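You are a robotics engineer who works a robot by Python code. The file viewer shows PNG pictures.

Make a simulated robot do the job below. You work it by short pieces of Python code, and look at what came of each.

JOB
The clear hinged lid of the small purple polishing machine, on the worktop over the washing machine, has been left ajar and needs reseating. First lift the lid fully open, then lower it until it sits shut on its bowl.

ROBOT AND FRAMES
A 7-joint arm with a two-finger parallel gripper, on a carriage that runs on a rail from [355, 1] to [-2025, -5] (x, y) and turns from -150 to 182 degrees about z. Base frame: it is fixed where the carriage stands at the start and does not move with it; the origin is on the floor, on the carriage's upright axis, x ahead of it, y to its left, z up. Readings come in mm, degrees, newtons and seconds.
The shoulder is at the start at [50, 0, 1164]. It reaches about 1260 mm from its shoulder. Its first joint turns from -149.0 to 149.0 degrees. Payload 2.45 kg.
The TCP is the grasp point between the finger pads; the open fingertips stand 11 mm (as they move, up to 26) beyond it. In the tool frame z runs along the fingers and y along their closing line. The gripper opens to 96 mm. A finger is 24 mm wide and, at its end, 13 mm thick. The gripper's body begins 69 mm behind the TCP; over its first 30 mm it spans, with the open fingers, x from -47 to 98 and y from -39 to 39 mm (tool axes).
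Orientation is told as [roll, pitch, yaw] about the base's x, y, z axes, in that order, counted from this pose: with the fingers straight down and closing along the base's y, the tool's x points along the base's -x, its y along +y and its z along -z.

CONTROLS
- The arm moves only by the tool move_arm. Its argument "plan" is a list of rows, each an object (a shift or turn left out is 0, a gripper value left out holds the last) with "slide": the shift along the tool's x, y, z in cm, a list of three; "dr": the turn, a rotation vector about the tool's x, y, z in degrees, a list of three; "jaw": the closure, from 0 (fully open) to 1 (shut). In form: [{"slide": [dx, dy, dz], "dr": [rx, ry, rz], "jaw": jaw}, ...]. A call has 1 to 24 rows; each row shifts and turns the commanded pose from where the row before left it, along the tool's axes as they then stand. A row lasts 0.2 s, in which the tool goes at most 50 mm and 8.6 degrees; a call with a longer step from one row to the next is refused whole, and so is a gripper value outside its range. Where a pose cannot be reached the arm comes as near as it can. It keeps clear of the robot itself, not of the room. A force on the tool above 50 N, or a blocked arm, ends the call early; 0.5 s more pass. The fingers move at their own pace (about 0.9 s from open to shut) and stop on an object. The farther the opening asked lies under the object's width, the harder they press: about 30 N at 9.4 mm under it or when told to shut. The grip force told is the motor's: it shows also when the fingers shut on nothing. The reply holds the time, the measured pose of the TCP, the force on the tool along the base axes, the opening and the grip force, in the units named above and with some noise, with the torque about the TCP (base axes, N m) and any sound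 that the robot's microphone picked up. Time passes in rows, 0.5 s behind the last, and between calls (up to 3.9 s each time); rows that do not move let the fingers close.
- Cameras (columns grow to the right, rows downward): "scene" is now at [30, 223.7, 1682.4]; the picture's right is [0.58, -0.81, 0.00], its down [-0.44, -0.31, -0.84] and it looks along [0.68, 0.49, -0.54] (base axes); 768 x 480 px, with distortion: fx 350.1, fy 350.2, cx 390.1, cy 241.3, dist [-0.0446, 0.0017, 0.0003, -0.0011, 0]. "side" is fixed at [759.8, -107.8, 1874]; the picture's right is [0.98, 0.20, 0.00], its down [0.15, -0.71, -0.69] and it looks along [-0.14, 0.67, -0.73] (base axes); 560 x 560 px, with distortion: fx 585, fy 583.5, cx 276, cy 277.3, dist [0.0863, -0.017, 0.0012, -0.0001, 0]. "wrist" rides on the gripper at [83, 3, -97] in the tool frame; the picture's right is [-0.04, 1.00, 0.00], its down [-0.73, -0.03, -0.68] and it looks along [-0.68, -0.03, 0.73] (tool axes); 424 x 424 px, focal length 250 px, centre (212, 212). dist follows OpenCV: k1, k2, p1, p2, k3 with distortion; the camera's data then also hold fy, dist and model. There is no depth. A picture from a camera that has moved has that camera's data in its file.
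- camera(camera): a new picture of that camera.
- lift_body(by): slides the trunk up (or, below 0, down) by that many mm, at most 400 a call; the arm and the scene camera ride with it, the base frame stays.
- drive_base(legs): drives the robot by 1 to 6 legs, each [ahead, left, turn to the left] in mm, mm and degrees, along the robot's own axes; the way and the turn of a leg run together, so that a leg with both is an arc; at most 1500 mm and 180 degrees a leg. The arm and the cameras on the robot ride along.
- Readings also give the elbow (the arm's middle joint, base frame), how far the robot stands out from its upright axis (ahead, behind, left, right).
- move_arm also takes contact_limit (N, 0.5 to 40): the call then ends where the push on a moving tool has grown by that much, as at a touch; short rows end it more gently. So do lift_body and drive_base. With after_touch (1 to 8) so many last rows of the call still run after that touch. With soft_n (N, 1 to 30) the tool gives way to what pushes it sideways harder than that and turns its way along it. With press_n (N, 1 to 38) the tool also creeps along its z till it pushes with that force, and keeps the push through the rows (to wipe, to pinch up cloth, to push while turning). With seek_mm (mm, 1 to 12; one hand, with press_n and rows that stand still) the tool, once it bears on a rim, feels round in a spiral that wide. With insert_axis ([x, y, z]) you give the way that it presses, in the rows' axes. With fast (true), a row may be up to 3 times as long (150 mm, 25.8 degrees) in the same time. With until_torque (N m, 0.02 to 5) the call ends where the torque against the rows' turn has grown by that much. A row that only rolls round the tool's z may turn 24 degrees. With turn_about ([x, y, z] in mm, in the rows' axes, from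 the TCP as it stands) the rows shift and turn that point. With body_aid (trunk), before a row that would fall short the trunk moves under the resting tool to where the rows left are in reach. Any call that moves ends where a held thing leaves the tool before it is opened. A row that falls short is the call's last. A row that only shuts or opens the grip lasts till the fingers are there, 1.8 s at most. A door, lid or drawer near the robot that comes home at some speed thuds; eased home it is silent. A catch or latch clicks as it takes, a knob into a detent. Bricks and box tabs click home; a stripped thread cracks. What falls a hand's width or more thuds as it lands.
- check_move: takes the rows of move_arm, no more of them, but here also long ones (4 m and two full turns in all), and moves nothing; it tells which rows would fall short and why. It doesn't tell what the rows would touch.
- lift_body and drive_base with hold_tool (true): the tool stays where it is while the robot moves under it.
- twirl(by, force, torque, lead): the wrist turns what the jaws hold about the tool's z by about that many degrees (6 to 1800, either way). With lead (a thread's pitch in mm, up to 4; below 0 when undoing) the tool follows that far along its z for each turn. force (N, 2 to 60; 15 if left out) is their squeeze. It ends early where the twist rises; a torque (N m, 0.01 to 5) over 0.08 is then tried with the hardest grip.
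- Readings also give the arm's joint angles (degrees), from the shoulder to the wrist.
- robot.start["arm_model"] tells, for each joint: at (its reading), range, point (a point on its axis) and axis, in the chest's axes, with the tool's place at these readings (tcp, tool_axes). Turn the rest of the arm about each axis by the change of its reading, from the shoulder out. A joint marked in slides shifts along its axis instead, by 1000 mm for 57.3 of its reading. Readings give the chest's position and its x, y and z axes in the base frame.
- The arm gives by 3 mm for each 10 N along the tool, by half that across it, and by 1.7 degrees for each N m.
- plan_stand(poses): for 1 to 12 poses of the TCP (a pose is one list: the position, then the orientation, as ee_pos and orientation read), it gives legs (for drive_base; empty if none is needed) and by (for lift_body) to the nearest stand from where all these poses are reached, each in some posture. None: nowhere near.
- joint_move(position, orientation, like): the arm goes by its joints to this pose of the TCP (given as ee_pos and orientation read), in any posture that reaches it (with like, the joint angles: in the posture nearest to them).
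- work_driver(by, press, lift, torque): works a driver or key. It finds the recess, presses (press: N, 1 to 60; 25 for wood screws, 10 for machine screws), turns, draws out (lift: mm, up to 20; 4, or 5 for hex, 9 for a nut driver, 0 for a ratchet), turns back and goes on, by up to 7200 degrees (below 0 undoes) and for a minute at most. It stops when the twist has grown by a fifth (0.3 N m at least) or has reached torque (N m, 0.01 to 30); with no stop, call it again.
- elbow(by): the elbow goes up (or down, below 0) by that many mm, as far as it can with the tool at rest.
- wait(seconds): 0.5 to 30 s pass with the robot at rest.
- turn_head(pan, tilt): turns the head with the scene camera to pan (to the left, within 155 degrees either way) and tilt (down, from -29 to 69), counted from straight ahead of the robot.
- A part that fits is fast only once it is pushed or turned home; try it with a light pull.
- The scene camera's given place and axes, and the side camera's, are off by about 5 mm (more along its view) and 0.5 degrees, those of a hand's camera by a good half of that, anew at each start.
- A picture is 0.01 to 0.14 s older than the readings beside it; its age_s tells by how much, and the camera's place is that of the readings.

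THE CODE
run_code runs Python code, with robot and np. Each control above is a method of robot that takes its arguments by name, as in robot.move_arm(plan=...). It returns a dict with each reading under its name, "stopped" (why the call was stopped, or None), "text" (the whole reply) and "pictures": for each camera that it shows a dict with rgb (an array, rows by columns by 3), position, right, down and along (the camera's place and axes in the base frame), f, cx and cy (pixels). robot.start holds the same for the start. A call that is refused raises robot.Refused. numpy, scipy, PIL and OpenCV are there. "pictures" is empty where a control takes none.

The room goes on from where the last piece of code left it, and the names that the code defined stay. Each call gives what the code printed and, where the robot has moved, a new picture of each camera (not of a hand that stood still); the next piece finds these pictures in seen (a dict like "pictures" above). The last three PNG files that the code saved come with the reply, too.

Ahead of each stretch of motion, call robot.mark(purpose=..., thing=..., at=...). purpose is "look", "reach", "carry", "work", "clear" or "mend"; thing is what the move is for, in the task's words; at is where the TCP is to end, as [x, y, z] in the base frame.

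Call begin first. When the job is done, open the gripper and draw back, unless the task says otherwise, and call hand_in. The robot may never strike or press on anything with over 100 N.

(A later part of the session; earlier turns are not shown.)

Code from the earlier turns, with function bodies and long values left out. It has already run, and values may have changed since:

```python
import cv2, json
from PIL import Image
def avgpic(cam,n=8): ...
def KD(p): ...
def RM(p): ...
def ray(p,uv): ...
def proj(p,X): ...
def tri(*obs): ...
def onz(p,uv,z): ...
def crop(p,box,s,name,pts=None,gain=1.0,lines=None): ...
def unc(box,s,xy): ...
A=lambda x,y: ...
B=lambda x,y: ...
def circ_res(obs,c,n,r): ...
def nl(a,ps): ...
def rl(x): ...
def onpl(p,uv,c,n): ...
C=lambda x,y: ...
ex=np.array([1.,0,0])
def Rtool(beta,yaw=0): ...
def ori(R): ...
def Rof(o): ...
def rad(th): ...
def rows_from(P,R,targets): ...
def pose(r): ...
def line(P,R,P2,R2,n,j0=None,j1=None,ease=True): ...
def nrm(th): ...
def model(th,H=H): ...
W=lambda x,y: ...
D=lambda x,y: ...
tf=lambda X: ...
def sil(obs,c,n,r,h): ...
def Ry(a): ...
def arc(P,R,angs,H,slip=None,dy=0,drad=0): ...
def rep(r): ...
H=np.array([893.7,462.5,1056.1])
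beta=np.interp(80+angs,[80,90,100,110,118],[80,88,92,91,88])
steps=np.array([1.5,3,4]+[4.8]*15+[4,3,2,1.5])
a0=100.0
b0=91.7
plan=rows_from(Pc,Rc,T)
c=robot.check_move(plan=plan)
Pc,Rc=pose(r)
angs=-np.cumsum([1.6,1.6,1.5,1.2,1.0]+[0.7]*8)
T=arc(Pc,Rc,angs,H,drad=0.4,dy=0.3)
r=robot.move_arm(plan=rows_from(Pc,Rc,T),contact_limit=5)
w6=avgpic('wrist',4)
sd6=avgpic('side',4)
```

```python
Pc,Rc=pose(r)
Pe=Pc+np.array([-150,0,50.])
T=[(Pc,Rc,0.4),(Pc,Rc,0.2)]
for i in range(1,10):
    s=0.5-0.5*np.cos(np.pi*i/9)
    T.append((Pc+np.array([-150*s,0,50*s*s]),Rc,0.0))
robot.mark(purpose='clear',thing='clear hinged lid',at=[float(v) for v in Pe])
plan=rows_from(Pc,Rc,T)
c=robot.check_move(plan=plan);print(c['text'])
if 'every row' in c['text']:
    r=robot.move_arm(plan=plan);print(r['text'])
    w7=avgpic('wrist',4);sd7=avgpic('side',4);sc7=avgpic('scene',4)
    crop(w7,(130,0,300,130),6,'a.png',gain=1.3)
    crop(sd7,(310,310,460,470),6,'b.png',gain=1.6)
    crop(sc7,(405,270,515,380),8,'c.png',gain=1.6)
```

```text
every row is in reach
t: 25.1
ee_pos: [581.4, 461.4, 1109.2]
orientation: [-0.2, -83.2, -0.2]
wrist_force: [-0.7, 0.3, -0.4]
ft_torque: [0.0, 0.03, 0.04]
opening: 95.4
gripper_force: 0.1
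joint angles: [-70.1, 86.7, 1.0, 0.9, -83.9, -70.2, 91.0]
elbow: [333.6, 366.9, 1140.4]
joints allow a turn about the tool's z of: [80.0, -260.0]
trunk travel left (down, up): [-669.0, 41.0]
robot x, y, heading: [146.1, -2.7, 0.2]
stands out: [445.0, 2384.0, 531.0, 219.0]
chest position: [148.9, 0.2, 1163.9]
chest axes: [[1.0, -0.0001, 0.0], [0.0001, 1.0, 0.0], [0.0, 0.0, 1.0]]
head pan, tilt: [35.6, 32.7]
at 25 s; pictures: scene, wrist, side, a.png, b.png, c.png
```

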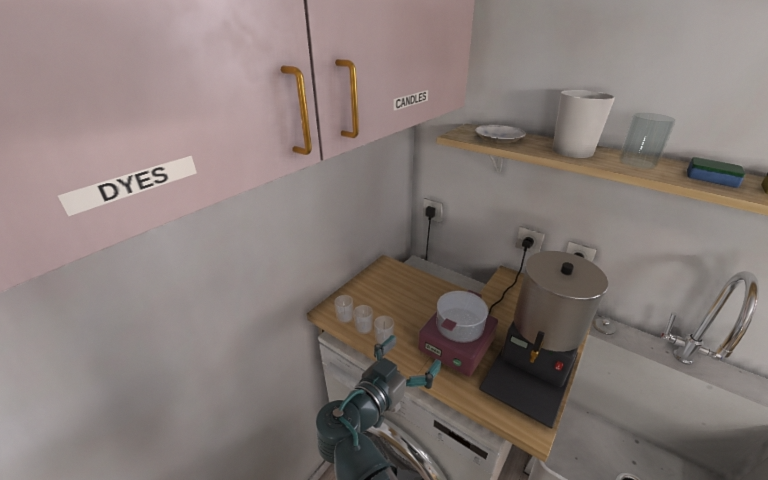

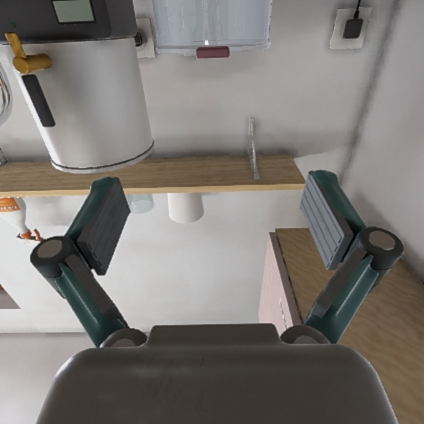

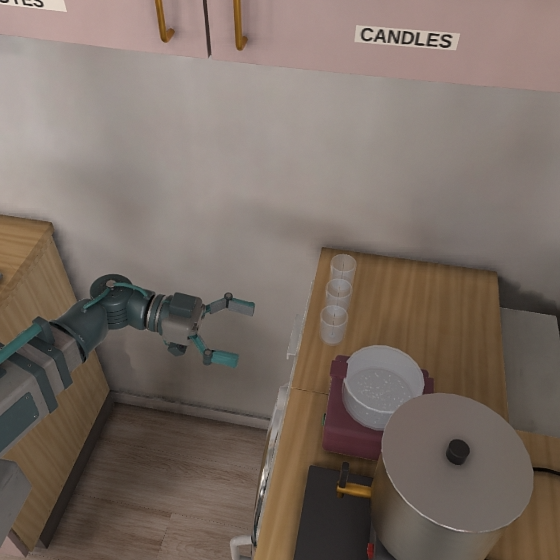

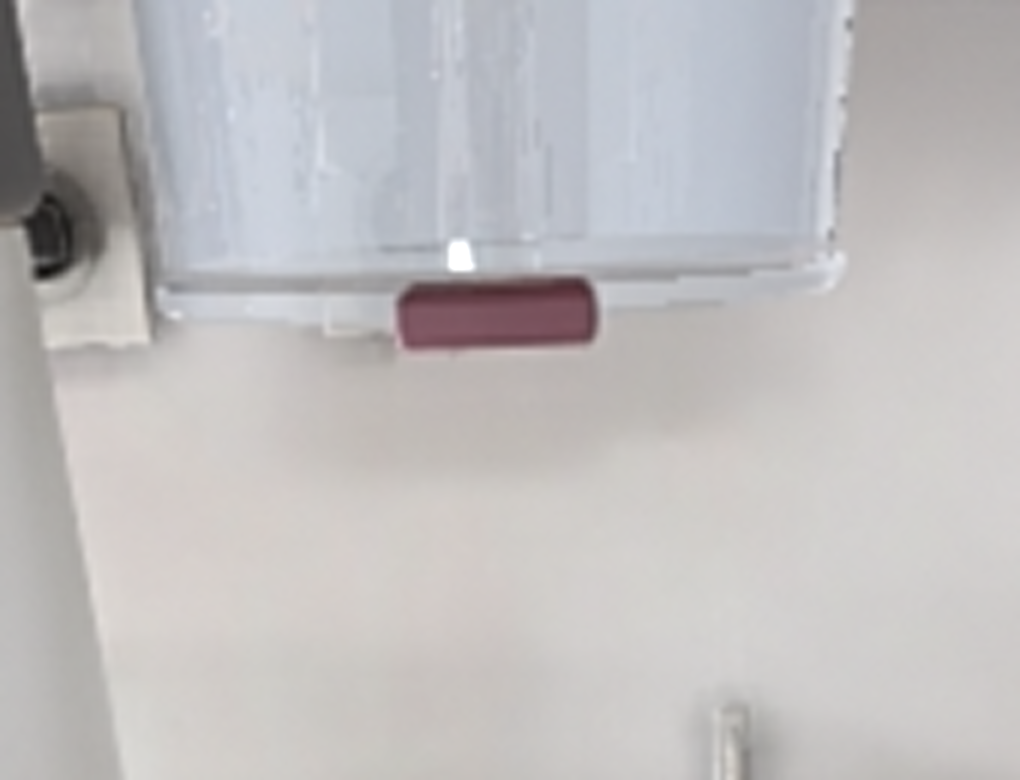

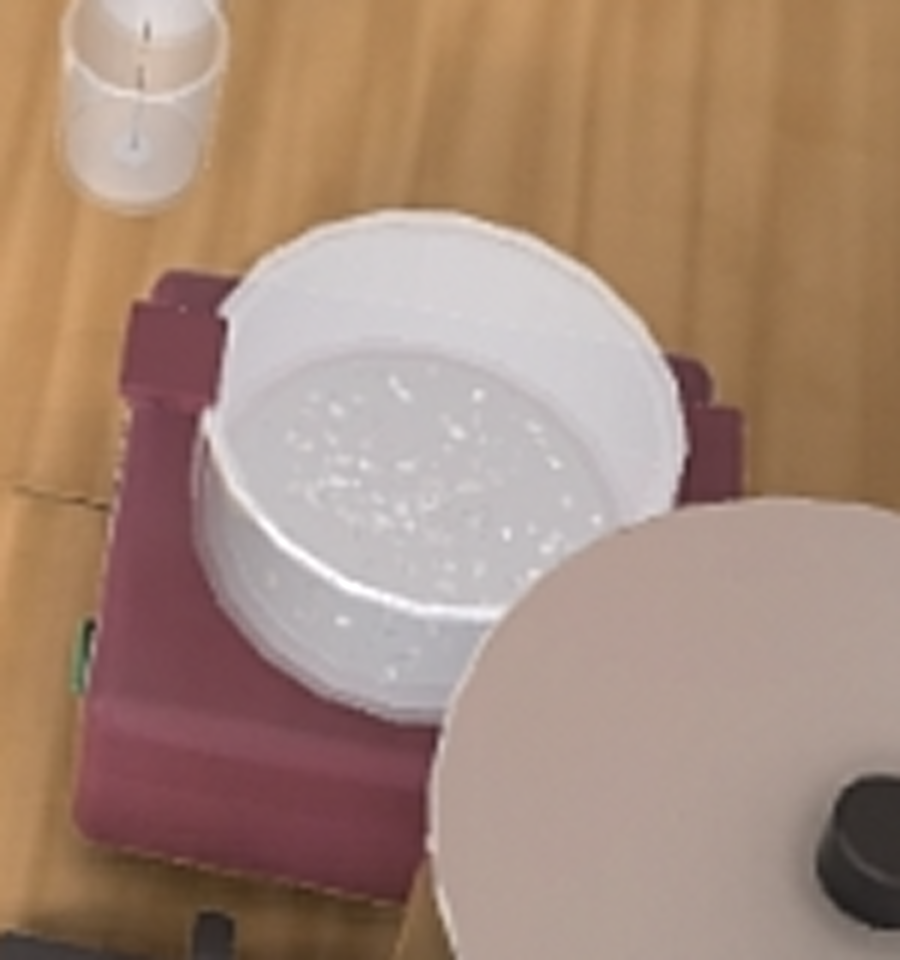

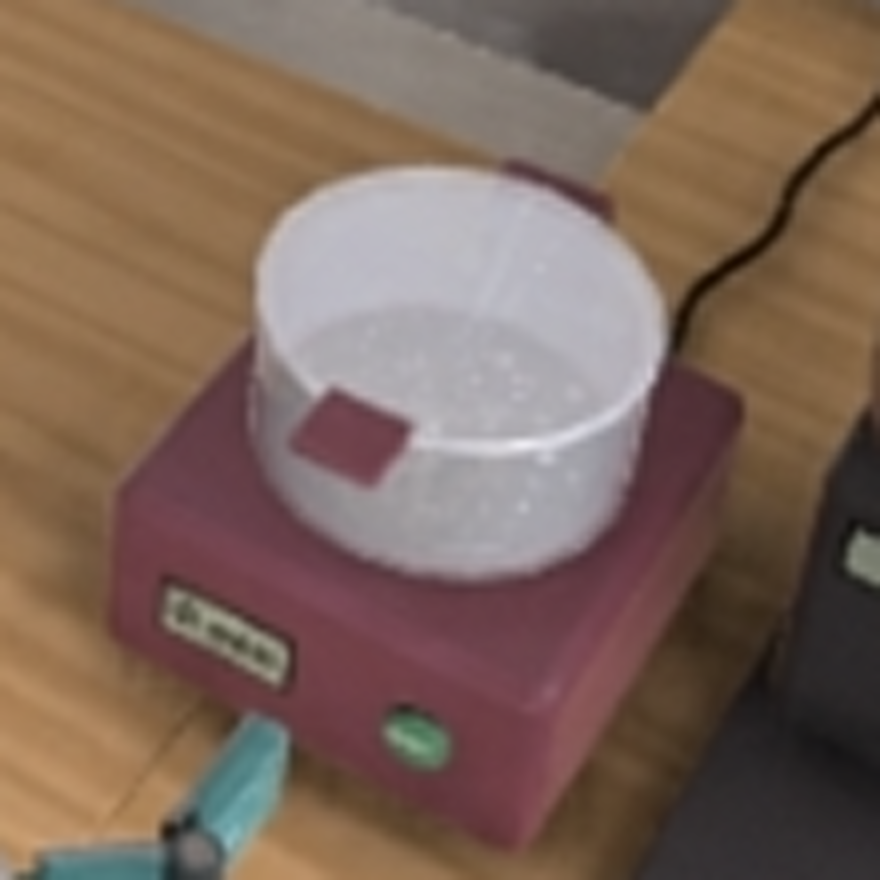

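```python
w7=avgpic('wrist',10)
g=w7['rgbf'][28:66,148:280].astype(np.float32)
g=cv2.resize(g,None,fx=9,fy=18,interpolation=cv2.INTER_CUBIC)
Image.fromarray(np.clip((g-120)*5,0,255).astype(np.uint8)).save('a.png')
for c0 in (159,165,175,190,235,250,262,267): print(c0,w7['rgbf'][36:56,c0-1:c0+2,2].mean(1).round().astype(int))
print(w7['position'])
E=lambda x,y:(w7,unc((130,0),6,(x,y)))
F=lambda x,y:(sd7,unc((310,310),6,(x,y)))
print('tab tip top',tri(E(597,338),F(134,303)),tri(E(400,351),F(121,380)))
for nm,q,x in [('lid top left side',(835,290),822.5),('lid top right side',(165,320),822.5),('lid top front',(610,318),760),('lid top front',(385,327),760)]:
    print(nm,onpl(*E(*q),np.array([x,0,0]),ex))
```

```text
159 [150 149 148 149 149 148 147 146 143 137 135 120 125 157 155 158 171 145
 140 144]
165 [162 163 163 163 163 162 164 169 169 150 139 137 140 167 171 170 168 160
 162 163]
175 [176 176 176 176 176 176 176 176 172 161 139 135 140 174 176 175 174 160
 155 155]
190 [162 163 163 164 164 158 158 160 160 145 131 130 131 154 155 156 156 153
 145 138]
235 [170 170 170 162 160 160 160 152 140 129 132 158 159 158 157 143 142 142
 142 142]
250 [165 165 163 154 154 154 150 150 135 128 152 154 153 152 142 144 145 145
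 145 145]
262 [156 156 157 152 151 153 153 149 147 155 151 150 154 154 153 153 153 153
 153 154]
267 [172 173 161 151 154 154 164 173 177 168 165 170 163 155 155 156 156 157
 157 157]
[ 475.   465.7 1039.9]
tab tip top (array([ 734.2,  477.8, 1059.1]), [0.5, 0.5]) (array([ 734.3,  449.5, 1060.1]), [1.5, 1.5])
lid top left side [ 822.5  527.3 1059.1]
lid top right side [ 822.5  396.6 1058.8]
lid top front [ 760.   480.6 1058. ]
lid top front [ 760.   444.4 1057.7]
at 25 s; pictures: a.png
```

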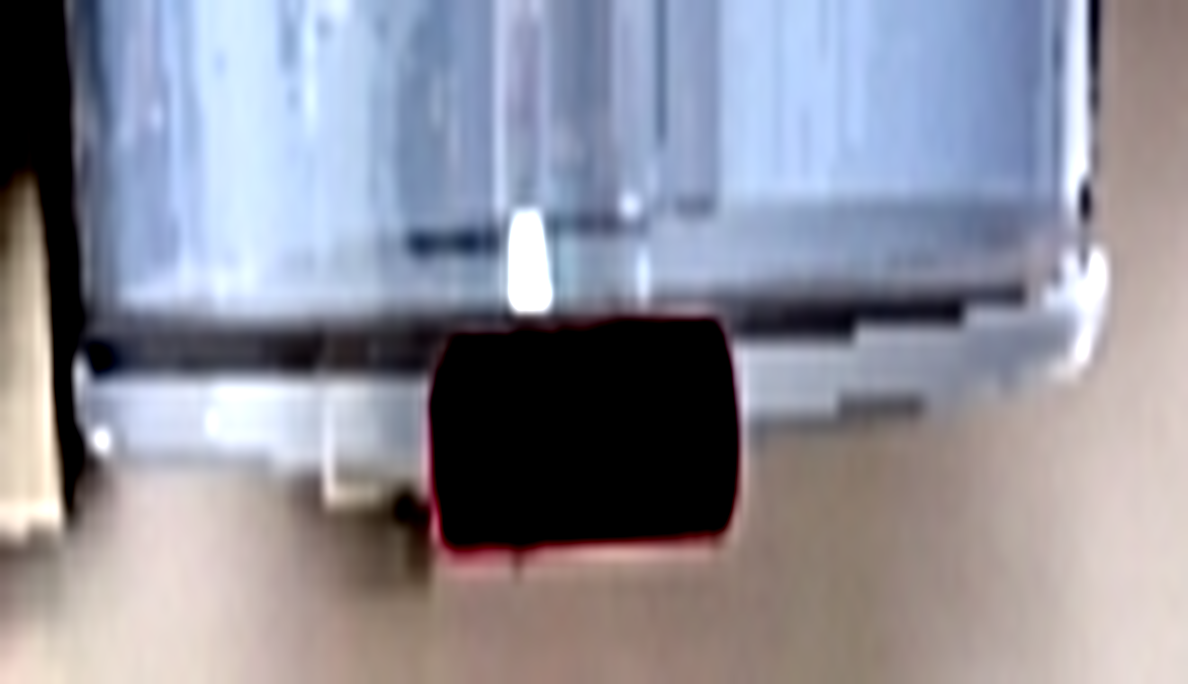

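Request:
hand_in()

```text
Handed in.
```

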